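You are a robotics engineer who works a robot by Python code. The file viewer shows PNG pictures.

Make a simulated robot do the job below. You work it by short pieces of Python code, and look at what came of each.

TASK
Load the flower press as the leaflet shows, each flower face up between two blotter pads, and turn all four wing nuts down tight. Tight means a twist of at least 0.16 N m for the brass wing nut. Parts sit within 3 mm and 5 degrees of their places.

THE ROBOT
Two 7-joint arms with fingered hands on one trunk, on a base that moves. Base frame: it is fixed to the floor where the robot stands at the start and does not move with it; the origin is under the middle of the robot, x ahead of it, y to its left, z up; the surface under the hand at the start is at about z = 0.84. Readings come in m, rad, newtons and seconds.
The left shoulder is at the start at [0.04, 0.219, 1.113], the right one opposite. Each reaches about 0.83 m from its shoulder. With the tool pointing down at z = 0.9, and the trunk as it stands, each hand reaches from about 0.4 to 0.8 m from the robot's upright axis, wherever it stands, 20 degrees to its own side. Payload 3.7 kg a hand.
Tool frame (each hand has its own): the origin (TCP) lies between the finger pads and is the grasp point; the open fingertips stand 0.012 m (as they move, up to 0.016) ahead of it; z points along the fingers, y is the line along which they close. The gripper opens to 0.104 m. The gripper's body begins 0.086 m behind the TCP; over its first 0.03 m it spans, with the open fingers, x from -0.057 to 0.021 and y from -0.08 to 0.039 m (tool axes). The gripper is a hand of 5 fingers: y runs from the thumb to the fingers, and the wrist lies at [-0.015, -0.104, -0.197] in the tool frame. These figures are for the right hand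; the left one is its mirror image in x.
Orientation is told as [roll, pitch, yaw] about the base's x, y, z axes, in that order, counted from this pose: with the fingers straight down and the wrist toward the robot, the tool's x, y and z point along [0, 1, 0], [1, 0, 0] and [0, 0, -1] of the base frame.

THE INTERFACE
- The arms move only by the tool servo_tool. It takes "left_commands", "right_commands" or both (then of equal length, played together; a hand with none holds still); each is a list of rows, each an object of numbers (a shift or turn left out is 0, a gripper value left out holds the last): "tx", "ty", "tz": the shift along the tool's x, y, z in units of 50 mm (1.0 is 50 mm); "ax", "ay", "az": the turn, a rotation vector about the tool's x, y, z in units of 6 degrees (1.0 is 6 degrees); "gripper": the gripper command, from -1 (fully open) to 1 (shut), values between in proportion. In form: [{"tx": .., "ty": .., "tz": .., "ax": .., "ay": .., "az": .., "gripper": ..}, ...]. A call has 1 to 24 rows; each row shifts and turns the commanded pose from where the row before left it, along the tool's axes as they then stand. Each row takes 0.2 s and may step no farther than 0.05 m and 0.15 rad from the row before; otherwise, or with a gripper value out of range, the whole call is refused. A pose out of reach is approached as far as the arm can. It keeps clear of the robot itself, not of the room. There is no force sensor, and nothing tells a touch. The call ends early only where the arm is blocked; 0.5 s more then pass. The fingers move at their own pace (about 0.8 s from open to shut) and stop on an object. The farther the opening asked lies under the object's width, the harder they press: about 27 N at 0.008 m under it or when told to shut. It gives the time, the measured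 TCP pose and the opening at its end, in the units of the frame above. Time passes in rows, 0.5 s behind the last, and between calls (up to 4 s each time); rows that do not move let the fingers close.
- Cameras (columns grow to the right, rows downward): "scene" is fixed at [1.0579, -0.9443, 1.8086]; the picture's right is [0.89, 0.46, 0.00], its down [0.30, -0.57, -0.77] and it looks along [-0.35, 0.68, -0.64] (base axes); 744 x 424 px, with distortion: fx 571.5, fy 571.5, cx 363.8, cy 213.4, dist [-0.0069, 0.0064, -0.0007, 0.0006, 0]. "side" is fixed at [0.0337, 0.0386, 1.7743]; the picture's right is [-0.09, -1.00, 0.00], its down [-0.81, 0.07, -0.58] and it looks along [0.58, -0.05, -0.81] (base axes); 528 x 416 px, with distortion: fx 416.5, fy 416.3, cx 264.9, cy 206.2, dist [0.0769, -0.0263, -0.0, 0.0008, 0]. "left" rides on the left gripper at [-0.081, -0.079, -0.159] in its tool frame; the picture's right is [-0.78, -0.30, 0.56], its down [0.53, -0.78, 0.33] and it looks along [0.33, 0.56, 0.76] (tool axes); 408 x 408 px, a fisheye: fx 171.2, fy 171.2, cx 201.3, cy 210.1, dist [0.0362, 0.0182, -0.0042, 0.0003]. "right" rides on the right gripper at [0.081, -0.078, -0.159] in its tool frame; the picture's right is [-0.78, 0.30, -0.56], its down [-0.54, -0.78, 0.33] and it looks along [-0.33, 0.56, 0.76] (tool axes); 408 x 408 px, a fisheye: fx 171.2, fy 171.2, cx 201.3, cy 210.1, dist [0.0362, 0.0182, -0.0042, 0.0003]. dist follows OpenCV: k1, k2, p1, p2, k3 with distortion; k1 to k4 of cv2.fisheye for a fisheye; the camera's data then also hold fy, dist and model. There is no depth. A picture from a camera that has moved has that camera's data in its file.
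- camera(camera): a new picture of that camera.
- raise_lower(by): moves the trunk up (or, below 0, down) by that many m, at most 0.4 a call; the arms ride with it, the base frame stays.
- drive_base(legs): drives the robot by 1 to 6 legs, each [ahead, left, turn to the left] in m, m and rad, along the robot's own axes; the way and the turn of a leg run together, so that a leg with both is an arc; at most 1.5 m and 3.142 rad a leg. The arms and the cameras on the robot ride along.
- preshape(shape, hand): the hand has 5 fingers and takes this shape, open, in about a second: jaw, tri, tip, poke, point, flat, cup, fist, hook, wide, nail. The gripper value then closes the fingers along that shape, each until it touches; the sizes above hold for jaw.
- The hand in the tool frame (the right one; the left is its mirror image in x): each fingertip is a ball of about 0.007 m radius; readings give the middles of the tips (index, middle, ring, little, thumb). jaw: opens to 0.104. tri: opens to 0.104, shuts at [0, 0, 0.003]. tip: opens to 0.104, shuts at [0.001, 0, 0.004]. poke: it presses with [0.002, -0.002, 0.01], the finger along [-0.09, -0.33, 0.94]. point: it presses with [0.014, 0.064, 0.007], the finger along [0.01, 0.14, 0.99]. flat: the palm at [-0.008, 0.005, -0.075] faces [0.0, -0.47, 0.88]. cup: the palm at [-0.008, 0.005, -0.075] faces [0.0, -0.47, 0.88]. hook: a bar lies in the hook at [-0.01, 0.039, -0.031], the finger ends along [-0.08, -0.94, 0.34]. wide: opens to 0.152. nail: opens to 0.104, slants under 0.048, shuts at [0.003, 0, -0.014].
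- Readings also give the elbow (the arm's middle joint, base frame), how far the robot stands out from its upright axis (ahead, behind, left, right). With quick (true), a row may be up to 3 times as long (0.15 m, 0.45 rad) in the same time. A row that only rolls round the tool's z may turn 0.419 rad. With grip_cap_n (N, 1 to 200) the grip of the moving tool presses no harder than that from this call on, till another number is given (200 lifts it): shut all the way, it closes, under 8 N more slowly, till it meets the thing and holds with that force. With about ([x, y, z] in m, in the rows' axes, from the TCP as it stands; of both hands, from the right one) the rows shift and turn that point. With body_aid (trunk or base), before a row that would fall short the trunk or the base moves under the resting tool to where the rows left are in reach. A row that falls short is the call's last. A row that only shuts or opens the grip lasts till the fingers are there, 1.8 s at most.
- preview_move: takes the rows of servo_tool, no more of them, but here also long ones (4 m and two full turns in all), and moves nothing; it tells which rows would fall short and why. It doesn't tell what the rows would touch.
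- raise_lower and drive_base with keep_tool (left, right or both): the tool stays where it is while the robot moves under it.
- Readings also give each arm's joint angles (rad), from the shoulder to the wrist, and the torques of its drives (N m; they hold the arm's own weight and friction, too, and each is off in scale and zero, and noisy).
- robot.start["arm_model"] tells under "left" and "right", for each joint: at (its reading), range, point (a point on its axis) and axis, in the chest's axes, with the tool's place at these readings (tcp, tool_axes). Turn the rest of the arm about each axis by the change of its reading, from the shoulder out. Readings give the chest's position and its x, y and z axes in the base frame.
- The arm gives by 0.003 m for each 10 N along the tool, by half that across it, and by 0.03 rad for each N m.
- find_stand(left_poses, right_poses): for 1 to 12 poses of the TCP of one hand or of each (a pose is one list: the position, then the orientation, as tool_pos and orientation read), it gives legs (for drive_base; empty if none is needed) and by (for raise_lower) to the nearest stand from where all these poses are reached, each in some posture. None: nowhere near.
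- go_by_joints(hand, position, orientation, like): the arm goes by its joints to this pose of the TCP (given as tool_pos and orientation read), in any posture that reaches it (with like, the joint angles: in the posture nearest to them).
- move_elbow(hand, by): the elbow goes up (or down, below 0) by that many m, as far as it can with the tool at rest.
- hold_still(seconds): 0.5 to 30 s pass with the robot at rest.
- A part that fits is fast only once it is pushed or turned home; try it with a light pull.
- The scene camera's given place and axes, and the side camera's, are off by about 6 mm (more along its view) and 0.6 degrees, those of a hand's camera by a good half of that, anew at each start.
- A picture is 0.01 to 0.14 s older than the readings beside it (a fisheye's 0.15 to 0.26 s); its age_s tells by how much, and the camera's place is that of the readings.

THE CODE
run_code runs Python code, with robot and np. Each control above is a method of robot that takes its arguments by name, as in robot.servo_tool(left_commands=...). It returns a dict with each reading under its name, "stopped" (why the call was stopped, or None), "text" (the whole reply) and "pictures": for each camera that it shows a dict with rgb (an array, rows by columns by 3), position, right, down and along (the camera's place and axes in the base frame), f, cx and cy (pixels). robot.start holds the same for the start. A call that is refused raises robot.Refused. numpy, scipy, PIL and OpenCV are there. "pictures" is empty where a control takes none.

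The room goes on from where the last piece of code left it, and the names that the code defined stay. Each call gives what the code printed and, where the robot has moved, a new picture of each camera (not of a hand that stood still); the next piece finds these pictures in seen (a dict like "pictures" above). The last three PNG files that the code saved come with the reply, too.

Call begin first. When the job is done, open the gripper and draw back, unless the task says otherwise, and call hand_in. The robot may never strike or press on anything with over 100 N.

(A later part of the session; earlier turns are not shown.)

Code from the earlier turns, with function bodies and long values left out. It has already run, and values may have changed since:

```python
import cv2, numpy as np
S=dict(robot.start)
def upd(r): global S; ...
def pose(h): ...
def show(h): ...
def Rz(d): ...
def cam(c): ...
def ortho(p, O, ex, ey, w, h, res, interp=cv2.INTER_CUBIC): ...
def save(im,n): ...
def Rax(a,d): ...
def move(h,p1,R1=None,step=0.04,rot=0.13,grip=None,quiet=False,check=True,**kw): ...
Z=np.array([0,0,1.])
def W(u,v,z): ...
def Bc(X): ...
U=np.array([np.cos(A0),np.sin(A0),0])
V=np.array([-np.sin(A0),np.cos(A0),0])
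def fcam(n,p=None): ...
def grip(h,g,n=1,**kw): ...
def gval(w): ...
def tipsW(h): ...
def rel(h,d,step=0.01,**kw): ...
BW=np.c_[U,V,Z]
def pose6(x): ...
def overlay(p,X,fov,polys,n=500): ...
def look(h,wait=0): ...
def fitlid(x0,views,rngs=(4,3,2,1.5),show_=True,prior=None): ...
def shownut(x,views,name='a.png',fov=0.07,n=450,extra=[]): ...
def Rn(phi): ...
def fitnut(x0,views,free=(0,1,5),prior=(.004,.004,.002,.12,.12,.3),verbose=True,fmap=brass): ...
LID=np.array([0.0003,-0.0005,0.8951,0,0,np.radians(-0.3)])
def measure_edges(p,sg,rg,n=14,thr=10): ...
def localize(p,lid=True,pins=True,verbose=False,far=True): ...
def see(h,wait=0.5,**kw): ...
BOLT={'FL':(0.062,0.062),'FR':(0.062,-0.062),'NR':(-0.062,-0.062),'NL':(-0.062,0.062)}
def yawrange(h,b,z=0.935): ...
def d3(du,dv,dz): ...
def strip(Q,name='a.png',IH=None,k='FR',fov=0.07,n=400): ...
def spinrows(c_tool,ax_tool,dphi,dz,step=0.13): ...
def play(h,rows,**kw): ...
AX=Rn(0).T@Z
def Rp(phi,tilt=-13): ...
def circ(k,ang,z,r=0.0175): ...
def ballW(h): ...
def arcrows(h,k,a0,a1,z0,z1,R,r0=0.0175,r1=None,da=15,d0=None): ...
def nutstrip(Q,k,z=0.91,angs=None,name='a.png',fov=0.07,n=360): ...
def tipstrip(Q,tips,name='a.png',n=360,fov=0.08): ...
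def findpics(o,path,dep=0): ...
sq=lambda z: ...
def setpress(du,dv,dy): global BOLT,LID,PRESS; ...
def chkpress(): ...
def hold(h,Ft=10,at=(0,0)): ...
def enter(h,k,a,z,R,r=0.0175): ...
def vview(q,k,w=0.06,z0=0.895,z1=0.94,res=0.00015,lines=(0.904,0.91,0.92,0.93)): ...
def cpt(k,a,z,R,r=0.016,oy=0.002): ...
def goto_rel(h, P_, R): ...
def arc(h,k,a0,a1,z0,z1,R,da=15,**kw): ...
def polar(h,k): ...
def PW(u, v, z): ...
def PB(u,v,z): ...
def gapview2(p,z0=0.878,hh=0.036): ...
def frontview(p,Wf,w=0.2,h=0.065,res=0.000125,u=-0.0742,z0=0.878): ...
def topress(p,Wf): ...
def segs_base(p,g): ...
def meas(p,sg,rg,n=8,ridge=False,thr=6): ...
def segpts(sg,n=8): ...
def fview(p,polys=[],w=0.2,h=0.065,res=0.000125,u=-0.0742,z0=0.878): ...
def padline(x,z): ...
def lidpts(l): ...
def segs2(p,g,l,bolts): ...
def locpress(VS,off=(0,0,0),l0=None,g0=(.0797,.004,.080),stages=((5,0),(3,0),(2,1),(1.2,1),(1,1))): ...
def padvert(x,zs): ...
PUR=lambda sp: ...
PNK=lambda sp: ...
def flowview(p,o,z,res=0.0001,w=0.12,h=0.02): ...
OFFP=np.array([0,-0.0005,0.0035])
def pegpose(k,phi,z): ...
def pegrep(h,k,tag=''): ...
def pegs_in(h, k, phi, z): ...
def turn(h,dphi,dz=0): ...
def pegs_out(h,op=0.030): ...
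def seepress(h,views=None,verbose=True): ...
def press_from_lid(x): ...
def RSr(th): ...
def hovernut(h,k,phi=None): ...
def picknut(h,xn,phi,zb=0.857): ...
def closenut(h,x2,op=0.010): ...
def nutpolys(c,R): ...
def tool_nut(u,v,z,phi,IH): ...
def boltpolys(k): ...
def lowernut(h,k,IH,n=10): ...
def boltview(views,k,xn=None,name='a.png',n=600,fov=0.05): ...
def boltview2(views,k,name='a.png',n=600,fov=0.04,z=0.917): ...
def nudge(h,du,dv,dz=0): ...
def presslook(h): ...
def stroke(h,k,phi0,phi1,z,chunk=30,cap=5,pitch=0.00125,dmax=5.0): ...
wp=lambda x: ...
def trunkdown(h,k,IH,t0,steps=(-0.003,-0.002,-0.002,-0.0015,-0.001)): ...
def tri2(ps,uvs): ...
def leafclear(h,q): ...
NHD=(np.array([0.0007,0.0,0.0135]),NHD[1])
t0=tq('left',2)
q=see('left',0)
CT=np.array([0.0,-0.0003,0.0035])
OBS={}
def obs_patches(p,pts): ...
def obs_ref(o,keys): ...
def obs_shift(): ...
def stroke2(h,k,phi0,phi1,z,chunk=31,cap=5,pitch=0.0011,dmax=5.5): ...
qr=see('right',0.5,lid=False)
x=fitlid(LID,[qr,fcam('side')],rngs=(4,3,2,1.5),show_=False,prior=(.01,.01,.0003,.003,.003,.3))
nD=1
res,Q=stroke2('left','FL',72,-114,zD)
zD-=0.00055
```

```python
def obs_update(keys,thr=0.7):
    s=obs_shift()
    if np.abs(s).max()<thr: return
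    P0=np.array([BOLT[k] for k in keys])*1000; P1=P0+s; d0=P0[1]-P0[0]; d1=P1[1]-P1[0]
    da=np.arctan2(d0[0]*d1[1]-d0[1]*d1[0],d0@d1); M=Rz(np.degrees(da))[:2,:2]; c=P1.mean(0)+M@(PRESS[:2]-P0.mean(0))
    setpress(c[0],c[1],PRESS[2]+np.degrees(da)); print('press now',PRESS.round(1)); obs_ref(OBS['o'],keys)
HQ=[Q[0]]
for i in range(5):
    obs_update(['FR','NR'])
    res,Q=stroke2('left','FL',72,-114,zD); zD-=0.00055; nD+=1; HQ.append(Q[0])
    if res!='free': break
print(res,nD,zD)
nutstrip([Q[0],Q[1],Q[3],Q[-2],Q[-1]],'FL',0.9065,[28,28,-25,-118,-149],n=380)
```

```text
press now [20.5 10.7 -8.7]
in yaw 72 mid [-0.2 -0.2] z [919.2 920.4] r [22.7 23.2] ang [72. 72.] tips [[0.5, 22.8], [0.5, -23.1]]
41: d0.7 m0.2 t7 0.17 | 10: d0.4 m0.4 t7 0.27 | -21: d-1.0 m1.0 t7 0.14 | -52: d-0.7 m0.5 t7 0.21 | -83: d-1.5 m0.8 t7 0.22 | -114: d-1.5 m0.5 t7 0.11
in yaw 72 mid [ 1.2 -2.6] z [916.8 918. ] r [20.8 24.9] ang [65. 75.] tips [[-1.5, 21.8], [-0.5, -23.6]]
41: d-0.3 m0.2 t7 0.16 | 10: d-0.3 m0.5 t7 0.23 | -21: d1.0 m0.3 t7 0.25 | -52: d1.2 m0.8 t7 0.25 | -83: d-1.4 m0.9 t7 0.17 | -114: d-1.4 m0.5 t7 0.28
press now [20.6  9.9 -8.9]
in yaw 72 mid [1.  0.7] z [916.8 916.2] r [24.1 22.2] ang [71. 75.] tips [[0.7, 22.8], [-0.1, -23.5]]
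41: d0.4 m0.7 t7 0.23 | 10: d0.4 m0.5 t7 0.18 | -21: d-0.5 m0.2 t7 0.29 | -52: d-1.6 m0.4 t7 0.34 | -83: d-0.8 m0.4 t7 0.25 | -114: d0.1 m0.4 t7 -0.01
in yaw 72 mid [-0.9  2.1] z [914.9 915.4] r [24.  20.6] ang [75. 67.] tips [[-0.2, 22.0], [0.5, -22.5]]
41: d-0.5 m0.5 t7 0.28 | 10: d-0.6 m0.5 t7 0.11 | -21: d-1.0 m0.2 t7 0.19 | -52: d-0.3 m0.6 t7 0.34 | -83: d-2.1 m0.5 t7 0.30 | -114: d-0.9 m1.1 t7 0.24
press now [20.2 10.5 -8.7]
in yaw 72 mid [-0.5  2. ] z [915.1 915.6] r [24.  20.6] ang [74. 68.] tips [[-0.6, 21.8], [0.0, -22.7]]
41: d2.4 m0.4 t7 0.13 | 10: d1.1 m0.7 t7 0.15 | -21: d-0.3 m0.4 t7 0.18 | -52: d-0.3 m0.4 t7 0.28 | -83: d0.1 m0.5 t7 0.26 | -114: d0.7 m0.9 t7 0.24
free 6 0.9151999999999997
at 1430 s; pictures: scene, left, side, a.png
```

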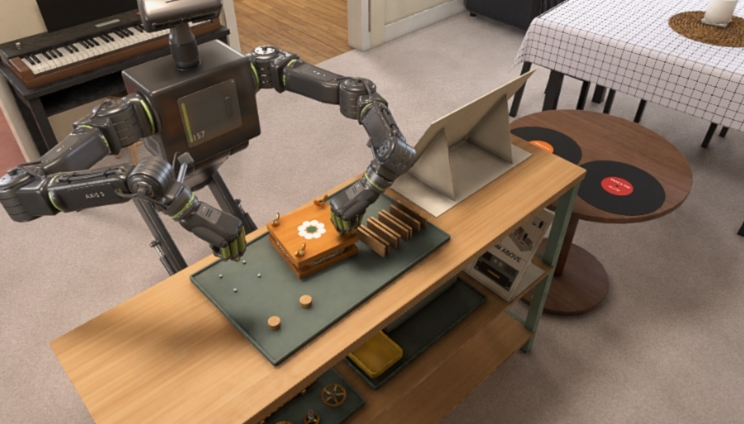

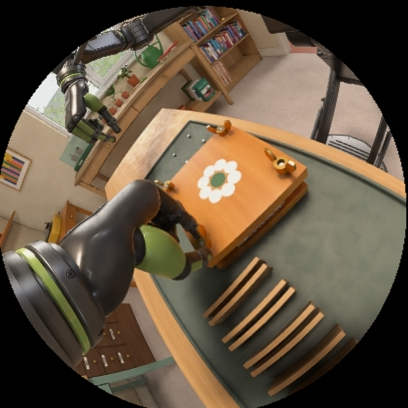

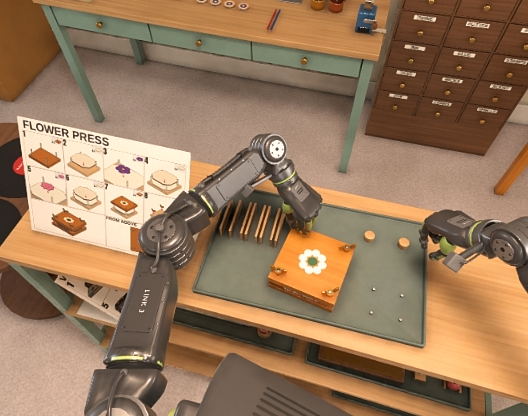

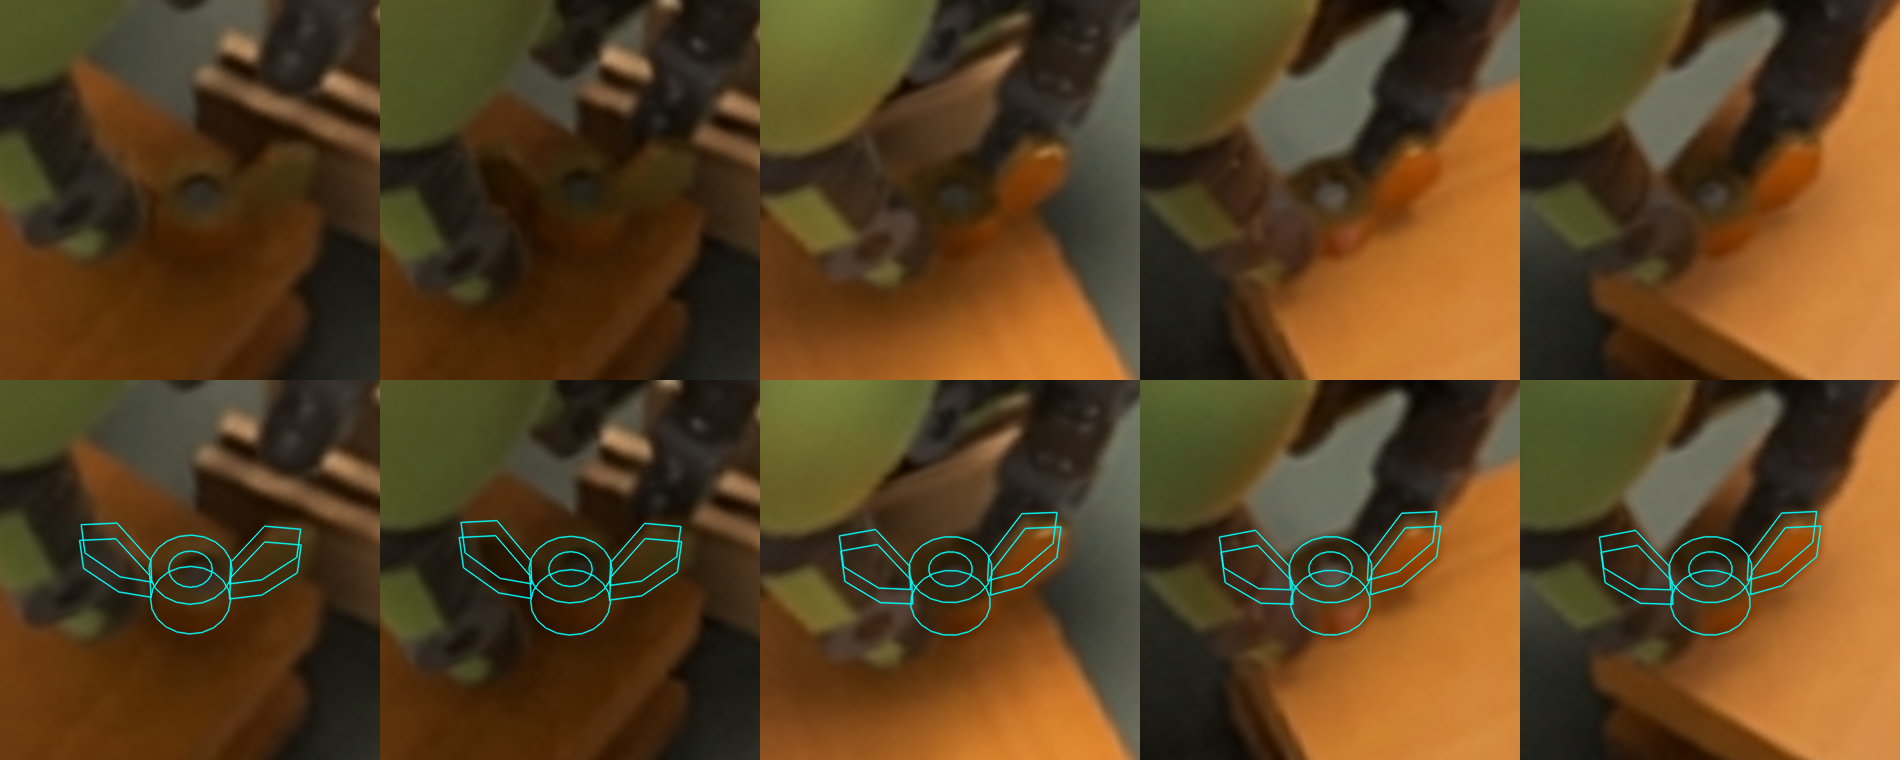

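```python
for ch_ in(31,15.5,15.5):
    obs_update(['FR','NR'])
    res,Q=stroke2('left','FL',72,-114,max(zD,0.9146),chunk=ch_,dmax=4.5); zD-=0.00055; nD+=1
    if res!='free': break
print(res,nD,zD)
nutstrip(Q[-4:],'FL',0.905,[(res if res!='free' else -114)-35+15.5*j for j in(3,2,1,0)],n=420)
```

```text
in yaw 72 mid [0.4 0.3] z [914.3 915.1] r [23.2 22.5] ang [71. 73.] tips [[-0.3, 22.6], [-0.2, -23.1]]
41: d0.3 m0.2 t7 0.23 | 10: d-0.6 m0.2 t7 0.28 | -21: d-0.6 m0.5 t7 0.34 | -52: d-0.6 m0.4 t7 0.32 | -83: d0.4 m0.3 t7 0.26 | -114: d-0.8 m0.9 t7 0.34
press now [19.5 10.2 -8.7]
in yaw 72 mid [-1.1 -1.1] z [915.4 915.5] r [21.6 24.5] ang [74. 70.] tips [[-0.7, 22.4], [-0.8, -23.7]]
56: d0.9 m0.6 t7 0.05 | 41: d1.5 m0.3 t7 0.15 | 25: d2.7 m0.3 t7 0.14 | 10: d1.1 m0.5 t7 0.18 | -5: d1.1 m0.8 t7 0.16 | -21: d1.1 m0.7 t7 0.31 | -36: d1.9 m0.6 t7 0.28 | -52: d1.9 m0.6 t7 0.23 | -67: d0.2 m0.7 t7 0.31 | -83: d3.3 m0.7 t7 0.17 | -98: d4.6 m1.7 t7 0.10
RESISTANCE at -98.5 [[0.2, 12.7, 3.2], [-4.4, -13.8, 3.3]] [[-0.4, 0.2], [-1.0, -0.3]]
-98.5 8 0.9140999999999996
at 1474 s; pictures: scene, left, side, a.png
```

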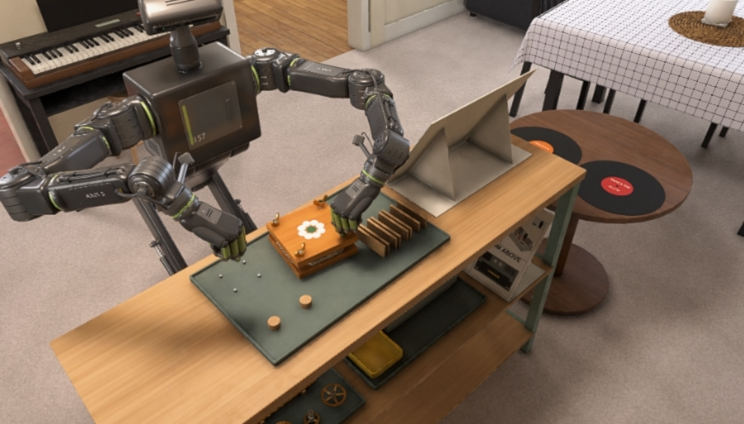

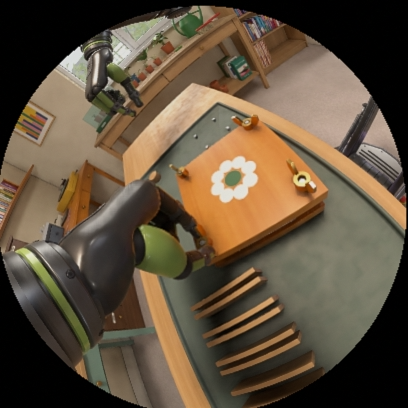

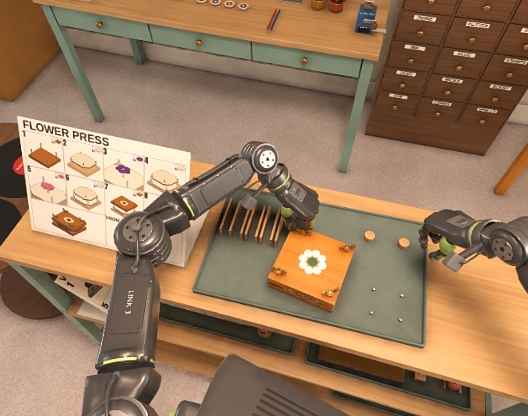

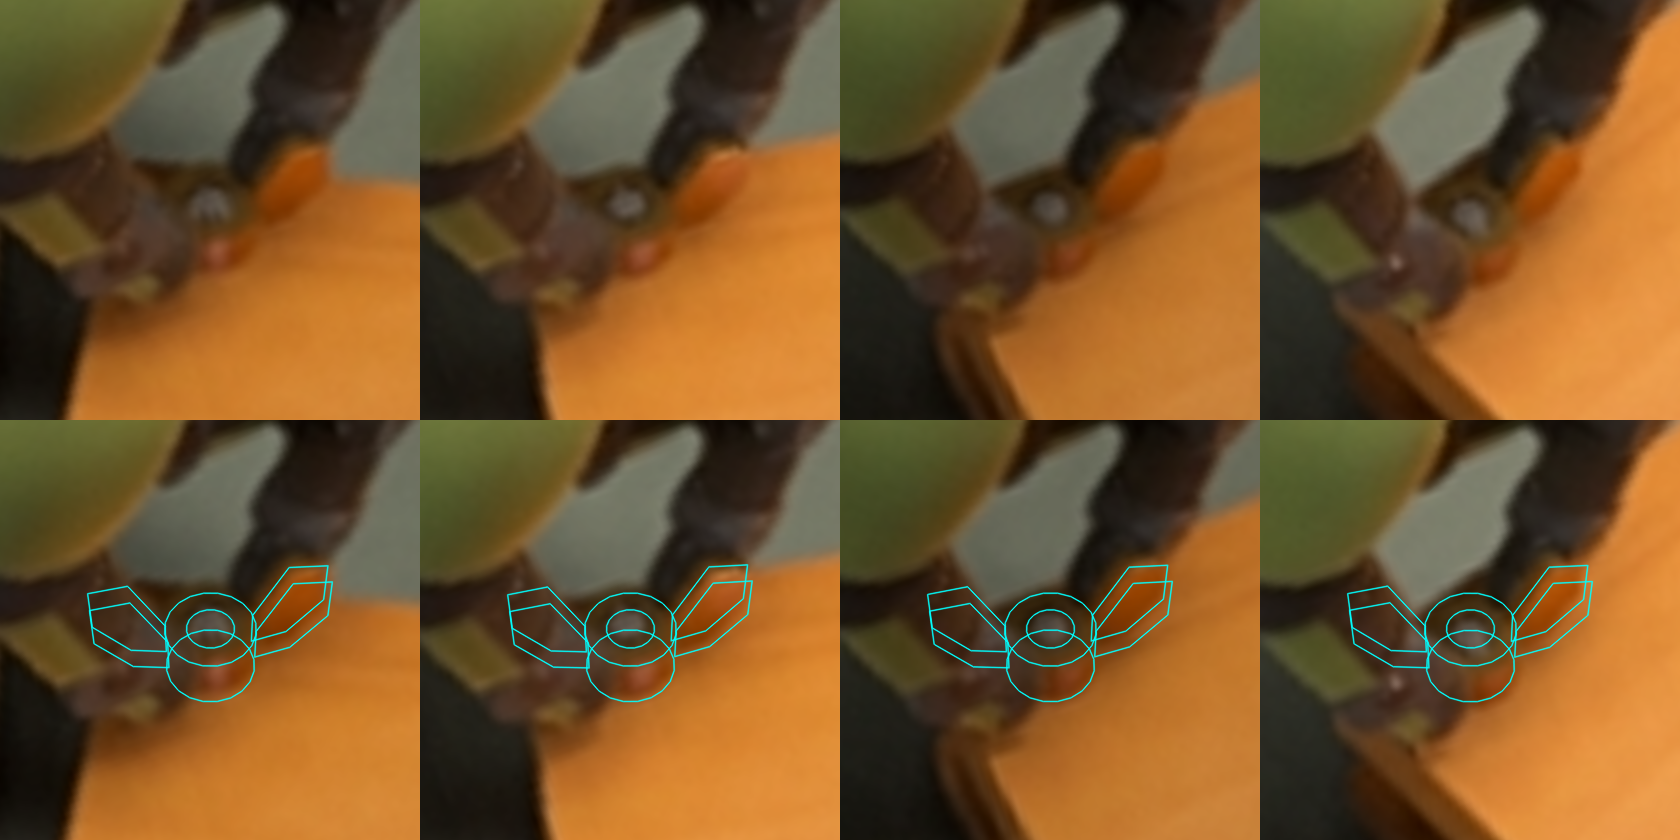

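```python
turn('left',18); pegs_out('left'); rel('left',d3(0,0,12),step=0.01)
move('left',*pegpose('FL',-50,0.95),quiet=True); move('left',*pegpose('NL',-45,0.945),quiet=True)
ql=see('left',0.5,lid=False); qr=see('right',0,lid=False)
x=fitlid(LID,[ql,qr,fcam('side')],rngs=(4,3,2,1.5),show_=False,prior=(.01,.01,.0003,.003,.003,.3)); press_from_lid(x)
obs_ref('right',['FR','NR'])
shownut(np.array([*BOLT['NL'],0.909,0,0,np.radians(85)]),[ql,qr],'b.png')
shownut(np.array([*BOLT['FL'],0.905,0,0,np.radians(58)]),[ql,qr],'a.png')
```

```text
lid [ 19.1  11.  895.2] [ 0.1 -0.8 -8.7]
press [19.5 10.4 -8.5]
at 1482 s; pictures: scene, left, side, b.png, a.png
```

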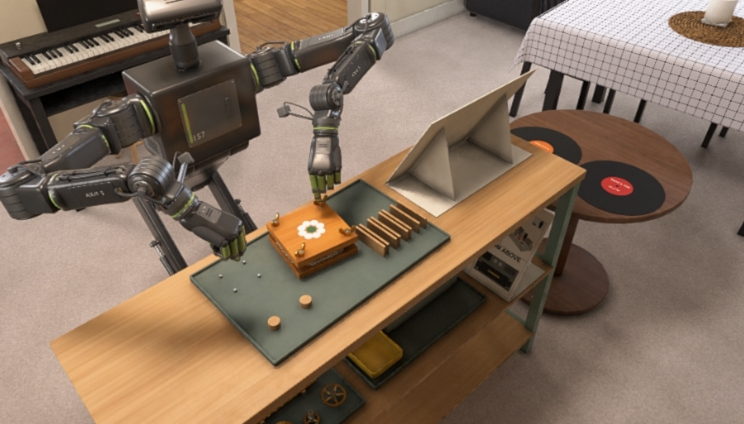

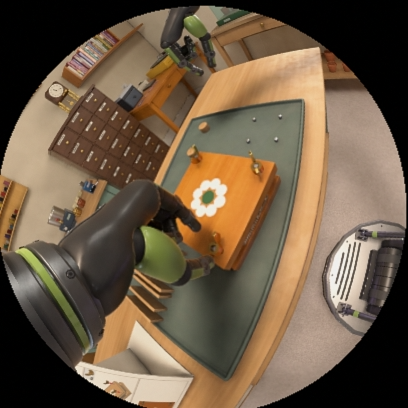

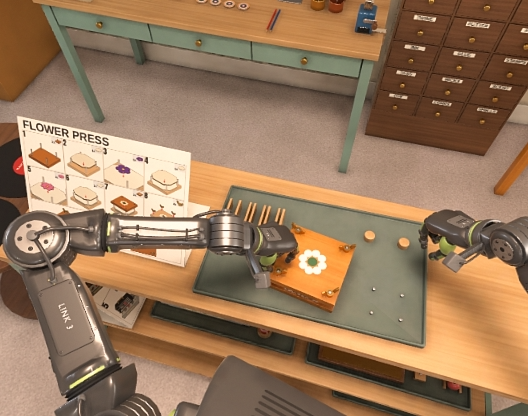

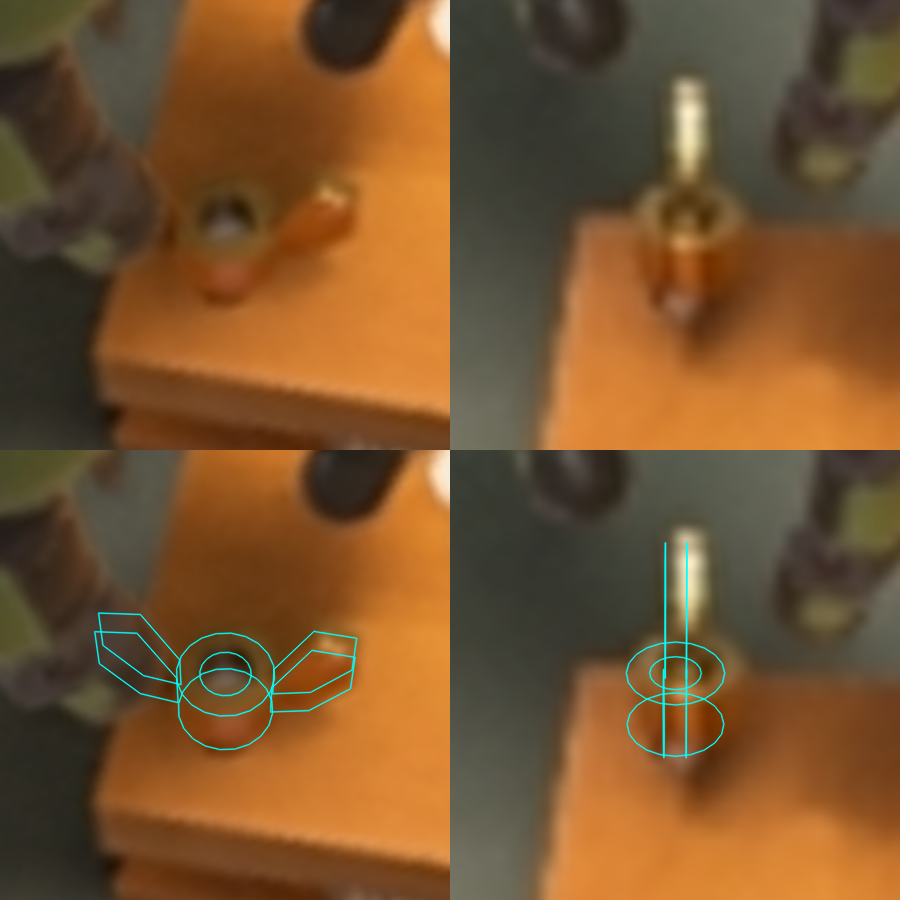

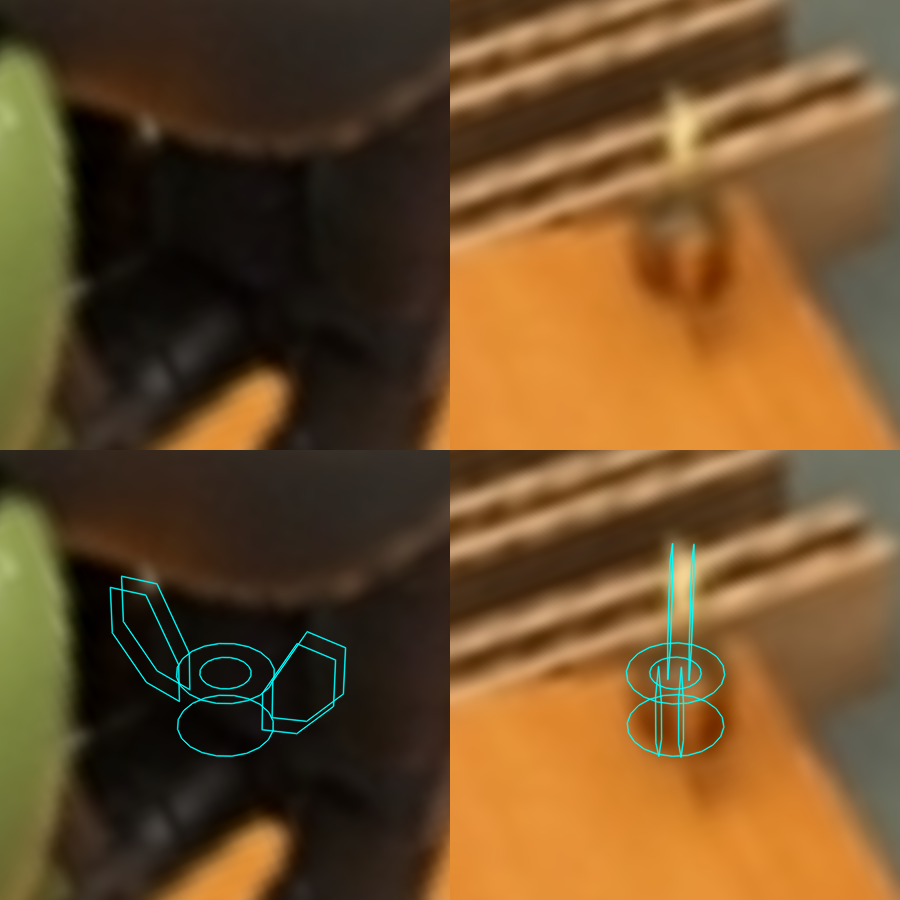

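```python
zC=0.9185
res,Q=stroke2('left','NL',-45,-128,zC); zC-=0.0002; totC=35+68
for i in range(3):
    if res!='free': break
    obs_update(['FR','NR'])
    res,Q=stroke2('left','NL',58,-128,zC); zC-=0.00055; totC+=180
print(res,totC,zC); show('left')
nutstrip([Q[0],Q[1],Q[3],Q[-2],Q[-1]],'NL',0.9075,[17,17,-39,-132,-163],n=380)
```

```text
in yaw -45 mid [-0.1 -0.8] z [919.5 919.9] r [23.4 22.5] ang [132. 135.] tips [[-1.3, 23.2], [-0.3, -22.7]]
-76: d0.7 m0.3 t7 0.20 | -107: d-0.4 m0.3 t7 0.08 | -128: d-0.3 m0.4 t7 0.29
in yaw 58 mid [-0.1  0.9] z [919.9 919.6] r [23.1 21.7] ang [59. 56.] tips [[-0.3, 21.7], [-0.2, -23.1]]
27: d1.3 m0.4 t7 0.15 | -4: d-1.1 m0.5 t7 0.20 | -35: d-0.9 m0.5 t7 0.21 | -66: d-0.1 m0.6 t7 0.28 | -97: d-0.9 m0.9 t7 0.20 | -128: d-1.7 m0.8 t7 0.23
press now [19.1 11.4 -8.3]
in yaw 58 mid [-0.1 -0.2] z [914.4 914.1] r [22.  22.4] ang [57. 57.] tips [[-0.3, 21.2], [0.3, -23.2]]
27: d1.8 m0.5 t7 0.20 | -4: d-1.8 m1.1 t7 0.22 | -35: d0.5 m0.7 t7 0.25 | -66: d0.1 m0.5 t7 0.15 | -97: d-0.7 m0.2 t7 0.15 | -128: d-0.8 m0.3 t7 0.11
in yaw 58 mid [-0.8  0.1] z [917.5 917.6] r [22.  22.7] ang [59. 56.] tips [[0.0, 22.2], [0.3, -22.5]]
27: d-0.8 m0.2 t7 0.28 | -4: d-1.4 m0.3 t7 0.25 | -35: d-1.4 m0.4 t7 0.29 | -66: d-0.7 m0.7 t7 0.31 | -97: d-1.4 m0.7 t7 0.30 | -128: d0.2 m0.4 t7 0.36
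free 643 0.9166499999999999
left pos [ 0.4492 -0.0291  0.9207] ori [-0.0003 -0.0239 -2.592 ] open 0.0132 q [1.719, 0.562, -1.702, 1.478, 2.36, -1.395, -1.414] t 1556.7
at 1557 s; pictures: scene, left, side, a.png
```

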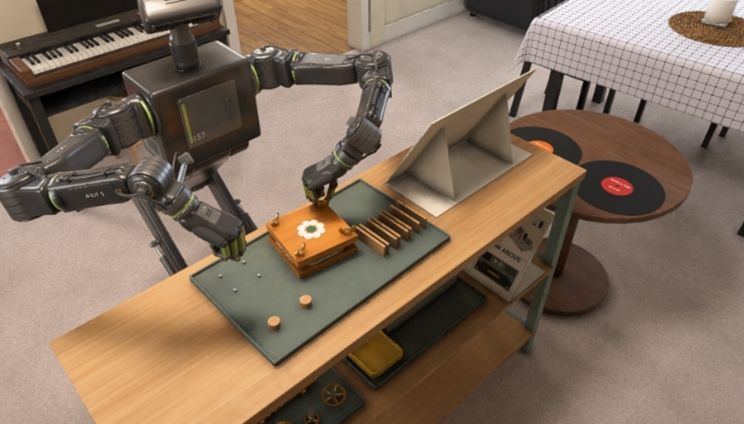

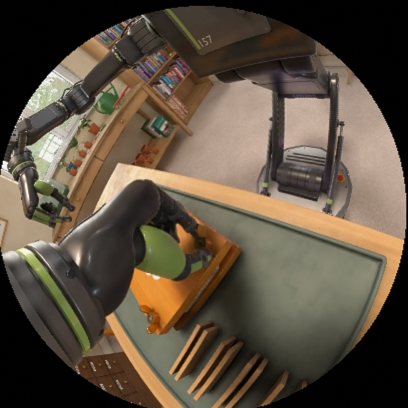

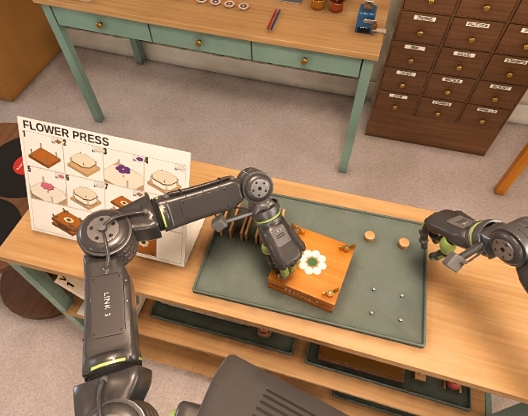

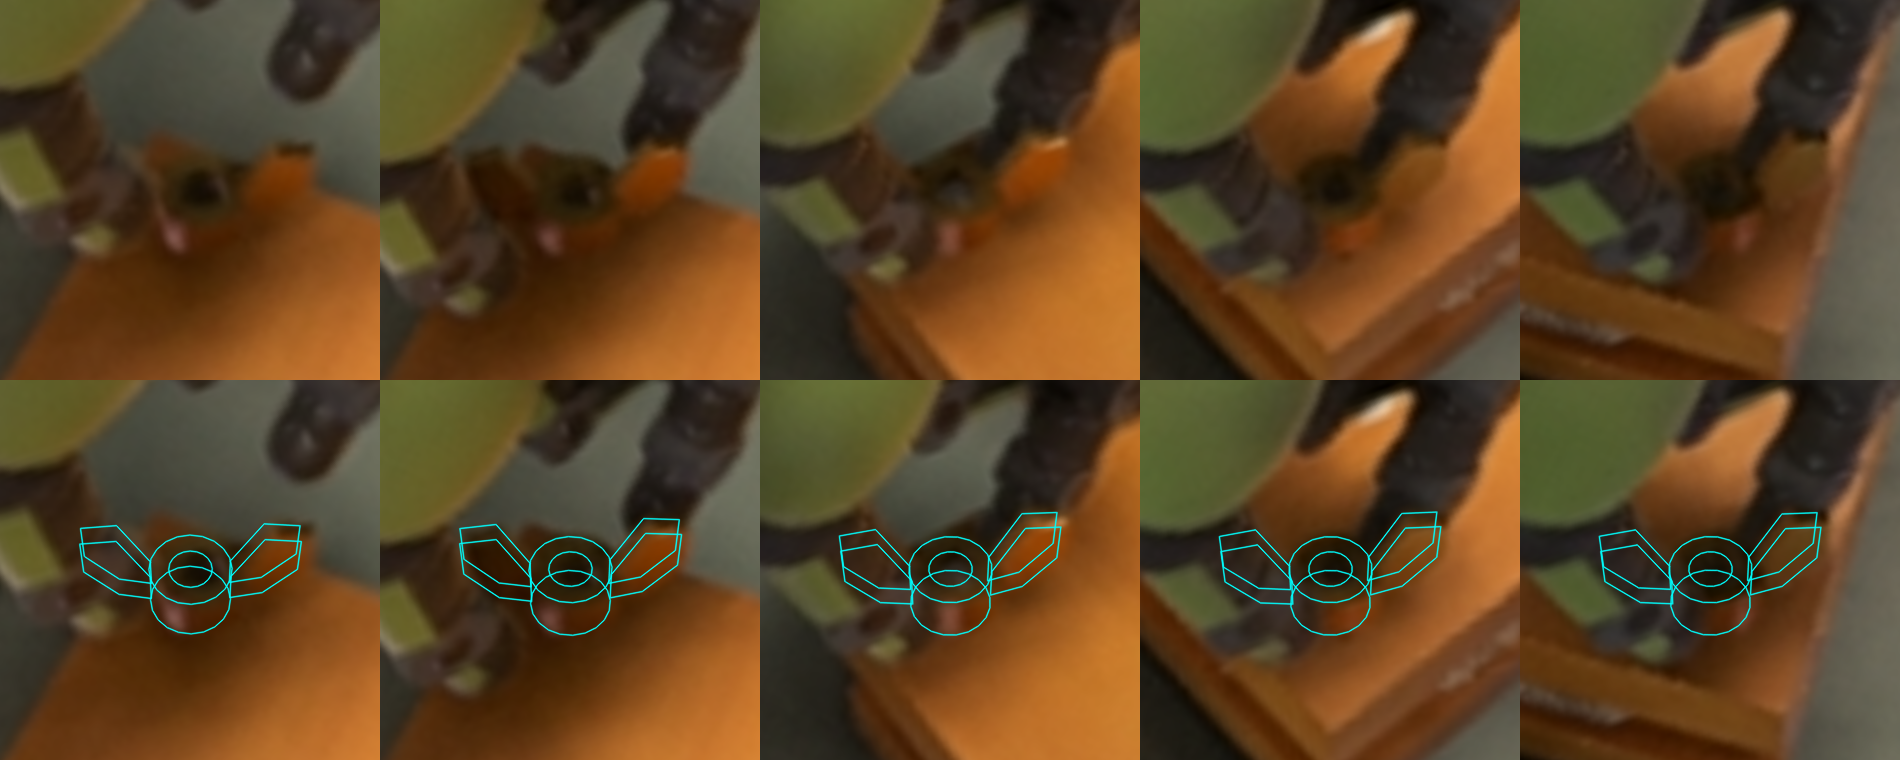

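```python
def stroke2(h,k,phi0,phi1,z,chunk=31,cap=5,pitch=0.0011,dmax=5.5):
    pegs_out(h)
    y=BW.T@pose(h)[1][:,1]; cur=np.degrees(np.arctan2(y[1],y[0]))
    play(h,spinrows(OFFP,AX,phi0-cur,0,step=0.145))
    q0=see(h,0.5,lid=False); s0=obs_shift()
    if np.abs(s0).max()>2.0: print('press moved?',s0.round(1)); return None,[q0]
    move(h,*pegpose(k,phi0,z+0.005),step=0.006,quiet=True); see(h,0.5,lid=False)
    move(h,*pegpose(k,phi0,z),step=0.003,quiet=True); q1=see(h,0.5,lid=False); ft=pegrep(h,k,'in')
    grip(h,gval(0.011),1,grip_cap_n=cap); grip(h,gval(0.011),3); Q=[q0,q1]; phi=phi0; log=[]
    while phi>phi1+1e-6:
        d=min(chunk,phi-phi1); ok=turn(h,-d,-pitch*d/360); phi-=d; t7=S[h+'_joint torques'][6]
        s=obs_shift(); Q.append(look(h,0)); ft=np.array(S[h+'_fingertips'])[[0,4]]*1000; dfl=ft[0,0]-ft[1,0]; mv=np.abs(s-s0).max()
        log.append('%d: d%.1f m%.1f t7 %.2f'%(phi,dfl,mv,t7))
        if not ok or dfl>dmax or mv>1.8: print(' | '.join(log)); print('RESISTANCE at',phi,ft.round(1).tolist(),s.round(1).tolist()); return phi,Q
    print(' | '.join(log)); return 'free',Q
for ch_ in(31,31,31,31,15.5):
    obs_update(['FR','NR'])
    res,Q=stroke2('left','NL',58,-128,max(zC,0.915),chunk=ch_,dmax=4.5); zC-=0.00055
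    if res!='free': totC+=58-6-(res or 0); break
    totC+=180
print(res,totC,zC)
nutstrip(Q[-4:],'NL',0.905,[(res if res!='free' else -128)-35+15.5*j for j in(3,2,1,0)],n=420)
```

```text
in yaw 58 mid [0.7 0.9] z [916.1 916.5] r [24.  21.7] ang [58. 59.] tips [[0.2, 23.0], [0.0, -22.7]]
27: d0.1 m0.2 t7 0.16 | -4: d-0.1 m0.3 t7 0.22 | -35: d0.7 m0.6 t7 0.16 | -66: d-2.0 m0.4 t7 0.20 | -97: d-2.0 m0.4 t7 0.03 | -128: d-2.5 m0.5 t7 0.26
in yaw 58 mid [-1.7  0.1] z [916.2 916.6] r [22.  23.7] ang [61. 54.] tips [[-0.1, 22.5], [0.7, -23.1]]
27: d0.5 m0.2 t7 0.23 | -4: d-0.2 m0.5 t7 0.02 | -35: d-0.9 m0.3 t7 0.05 | -66: d-0.9 m0.3 t7 0.10 | -97: d-0.9 m0.3 t7 0.10 | -128: d-0.6 m0.7 t7 0.09
press now [18.7 10.4 -8. ]
in yaw 58 mid [0.3 0.6] z [915.4 915.4] r [22.9 21.6] ang [58. 58.] tips [[-0.1, 21.8], [0.0, -22.6]]
27: d0.8 m0.4 t7 0.27 | -4: d0.8 m0.3 t7 0.15 | -35: d1.1 m0.8 t7 0.16 | -66: d1.1 m1.0 t7 0.19 | -97: d-0.5 m0.5 t7 0.23 | -128: d0.8 m0.4 t7 0.05
in yaw 58 mid [2.3 0.3] z [915.8 916. ] r [24.7 21.8] ang [55. 63.] tips [[0.0, 23.4], [-0.5, -22.9]]
27: d0.0 m0.5 t7 0.26 | -4: d-0.9 m0.5 t7 0.35 | -35: d-0.5 m0.6 t7 0.24 | -66: d-0.9 m0.6 t7 0.18 | -97: d0.0 m0.6 t7 0.26 | -128: d0.1 m0.7 t7 0.31
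press now [18.9 11.4 -8. ]
in yaw 58 mid [-1.   0.2] z [914.7 914.8] r [22.4 23.1] ang [61. 56.] tips [[0.3, 22.1], [-0.2, -23.4]]
42: d-0.8 m0.3 t7 0.28 | 27: d-1.7 m1.0 t7 0.13 | 11: d-0.1 m0.3 t7 0.13 | -4: d-0.8 m0.9 t7 0.21 | -19: d1.9 m1.0 t7 0.09 | -35: d7.0 m1.7 t7 0.09
RESISTANCE at -35.0 [[0.1, 14.4, 4.0], [-6.9, -13.8, 3.7]] [[-0.7, -1.8], [-0.3, -2.3]]
-35.0 1450.0 0.9138999999999996
at 1665 s; pictures: scene, left, side, a.png
```

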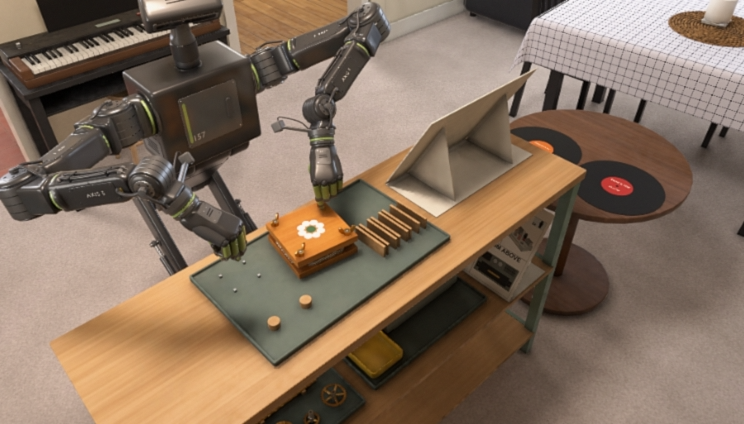

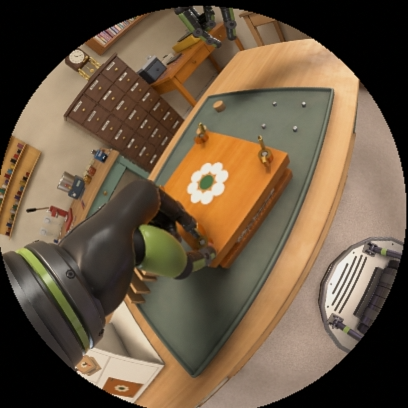

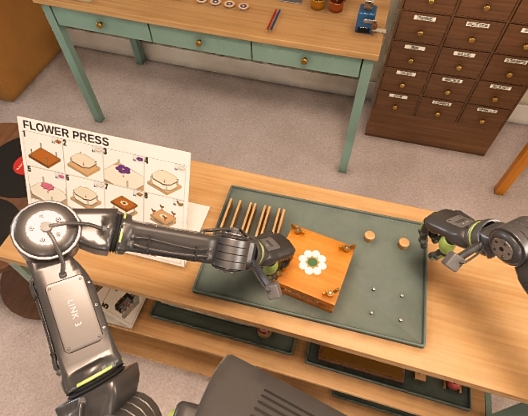

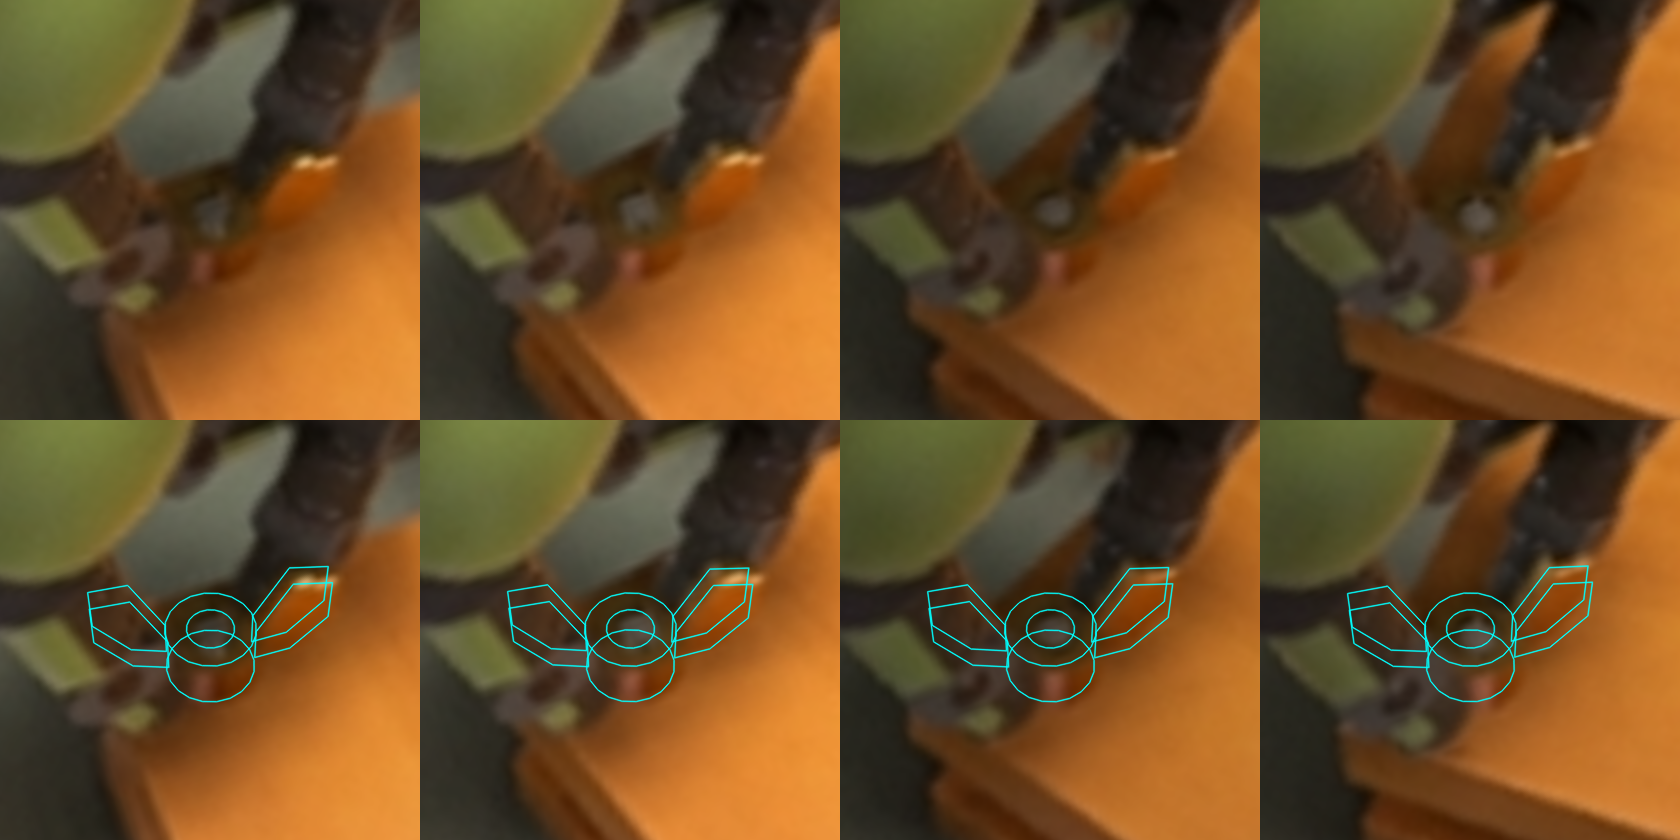

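```python
turn('left',22); pegs_out('left'); rel('left',d3(0,0,20),step=0.01)
move('left',W(0.03,0.17,0.97),Rn(-45),quiet=True)
upd(robot.preshape(shape='jaw',hand='right')); grip('right',gval(0.020),4,grip_cap_n=20); upd(robot.hold_still(seconds=0.5)); print(S['right_fingertips'],S['right_opening'])
move('right',W(0.07,-0.12,0.975),Rn(35),quiet=True)
ql=see('left',0.5,lid=False); qr=see('right',0,lid=False)
x=fitlid(LID,[ql,qr,fcam('side')],rngs=(4,3,2,1.5),show_=False,prior=(.01,.01,.0003,.003,.003,.3)); press_from_lid(x)
WA={'FR':112,'NR':117,'NL':118,'FL':58}
def allnuts(views,name='a.png',n=330,z=0.905):
    rows=[]
    for p in views:
        ims=[]
        for k in('FL','FR','NL','NR'):
            c,R=pose6(np.array([*BOLT[k],z,0,0,np.radians(WA[k])])); X=c+[0,0,.012]
            ims+=[overlay(p,X,0.06,[],n)[n//6:-n//6,n//12:-n//12],overlay(p,X,0.06,[(o,(0,255,255)) for o in nutpolys(c,R)],n)[n//6:-n//6,n//12:-n//12]]
        rows+=[np.hstack(ims[:4]),np.hstack(ims[4:])]
    save(np.vstack(rows),name)
allnuts([see('left',0),see('right',0)],n=420)
```

```text
[[0.0061, 0.0167, 0.0043], [-0.0112, 0.0172, 0.0038], [-0.0281, 0.0185, -0.0004], [-0.043, 0.0204, -0.0116], [0.0007, -0.0181, 0.0033]] 0.0208
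lid [ 18.4  11.3 895. ] [ 0.2 -0.4 -8.2]
press [18.9 10.7 -8. ]
at 1677 s; pictures: scene, right, left, side, a.png
```

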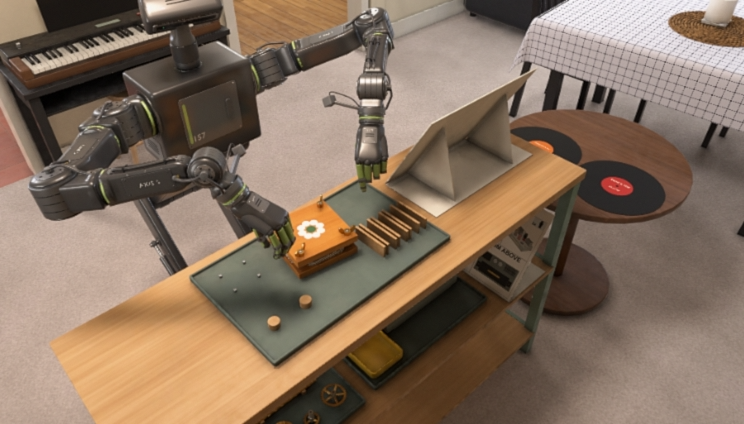

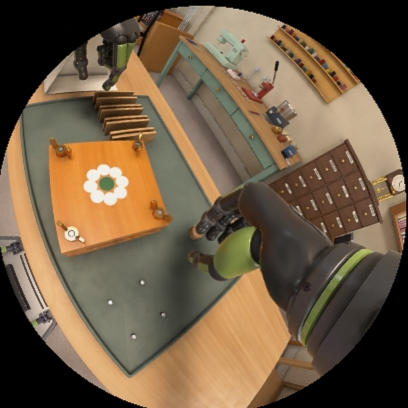

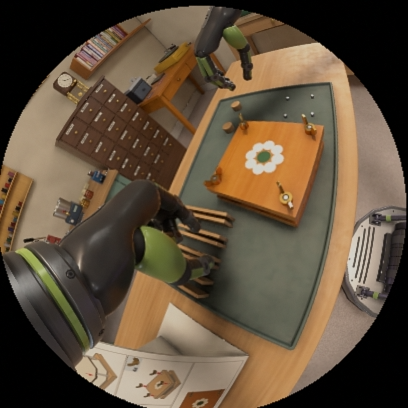

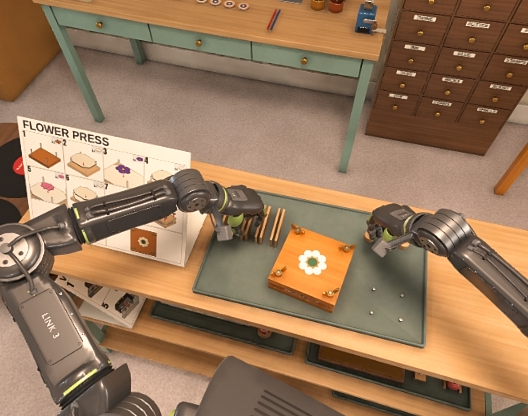

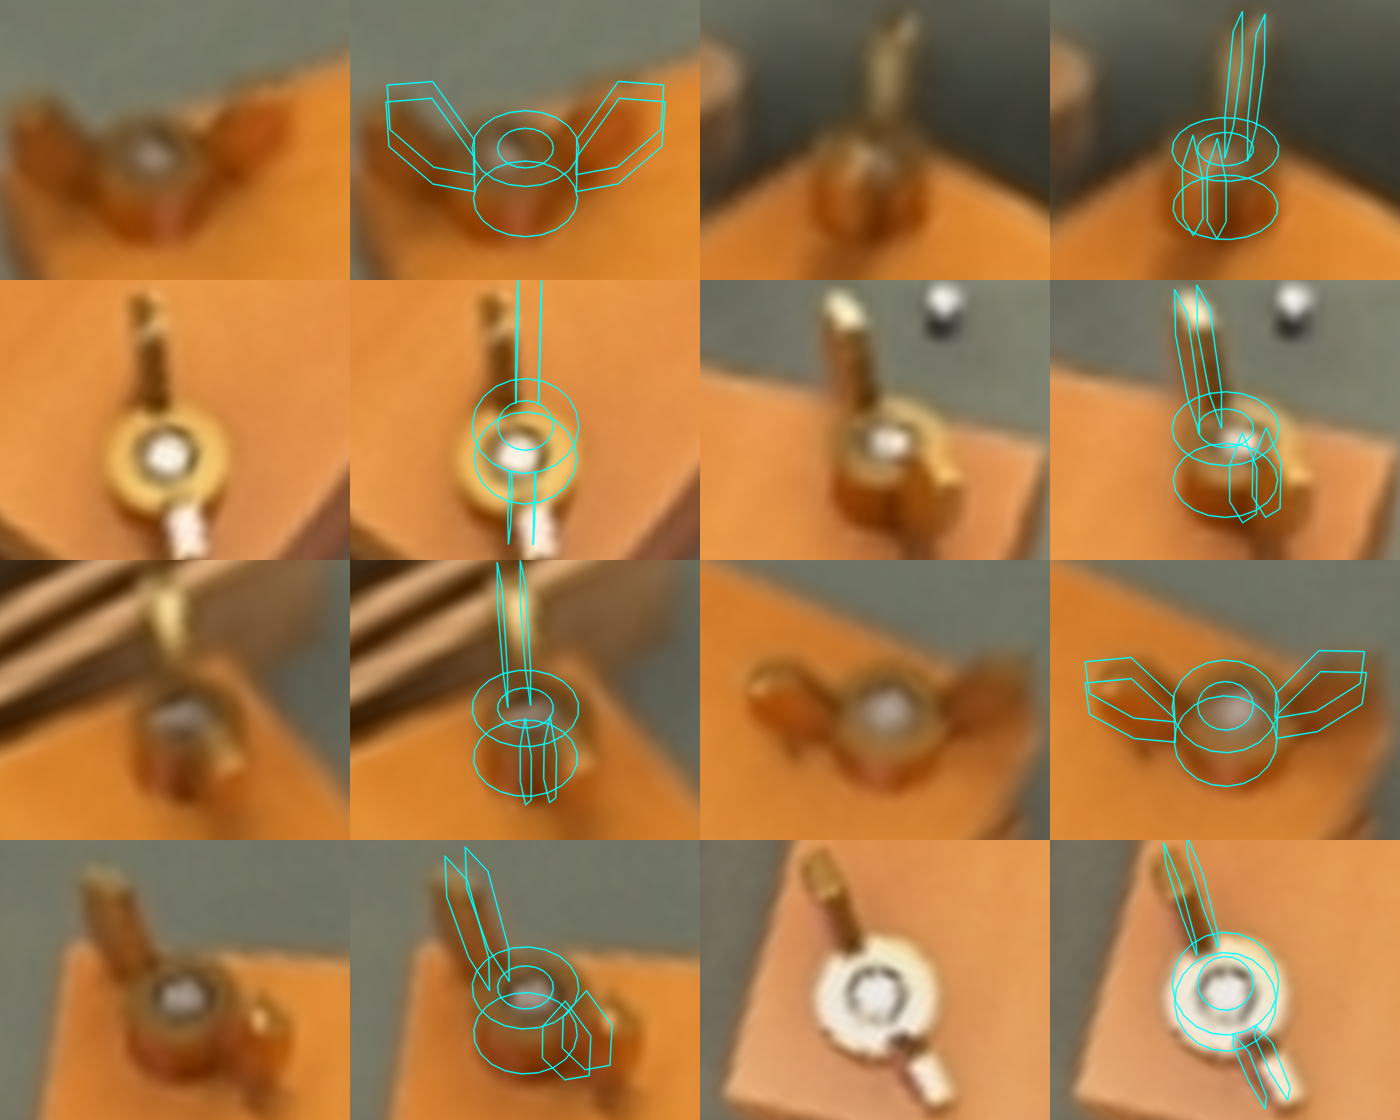

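```python
WA={'FR':111,'NR':120,'NL':127,'FL':61}
CTJ=np.array([-0.0145,0.0,0.002])
def Rj(phi): return Rn(phi)@Rax([0,1,0],4)
AXJ=Rj(0).T@Z
def jawpose(k,phi,z=0.921): R=Rj(phi); return W(*BOLT[k],z)-R@CTJ,R
def jawrep(k,tag=''):
    T_=np.array([Bc(t) for t in tipsW('right')]); ft=np.array(S['right_fingertips'])*1000
    print(tag,' '.join('%s(%.1f,%.1f)'%(n,ft[i,0],ft[i,1]) for n,i in(('I',0),('M',1),('R',2),('T',4))),'z',(T_[[0,1,2,4],2]*1000).round(1))
def jawview(views,k,name='a.png',n=450,ang=None):
    ims=[]
    for p in views:
        X=W(*BOLT[k],0.917); im=overlay(p,X,0.075,[],n); im=np.clip((im/255.)**0.75*290,0,255).astype(np.uint8)
        pl_=[(o,(0,255,255)) for o in nutpolys(*pose6(np.array([*BOLT[k],0.905,0,0,np.radians(WA[k] if ang is None else ang)])))]
        ims.append(np.vstack([im,overlay(p,X,0.075,pl_,n)]))
    save(np.hstack(ims),name)
move('right',*jawpose('NR',30,0.965),quiet=True); move('right',*jawpose('NR',30,0.942),step=0.01,quiet=True); q1=see('right',0.5,verbose=True)
move('left',W(0.035,0.06,0.965),Rp(-50,-25),step=0.02,quiet=True)
move('right',*jawpose('NR',30),step=0.005,quiet=True); q2=see('right',0.5,verbose=True); ql=see('left',0); jawrep('NR')
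print((Bc(q2['tp']+q2['tR']@CTJ)[:2]-BOLT['NR'])*1000)
jawview([q1,q2,ql],'NR')
```

```text
loc right far 68 pins 0 edge 38 dpos [ 0.6 -0.4 -1.1] drot [-0.6 -1.3 -0.3]
loc right far 44 pins 0 edge 36 dpos [0.2 0.2 0.3] drot [-0.2  0.4 -0.4]
 I(6.1,16.7) M(-11.2,17.2) R(-28.1,18.5) T(0.7,-18.1) z [920.5 919.8 922.8 920.6]
[0.1634 0.7726]
at 1683 s; pictures: scene, right, left, side, a.png
```

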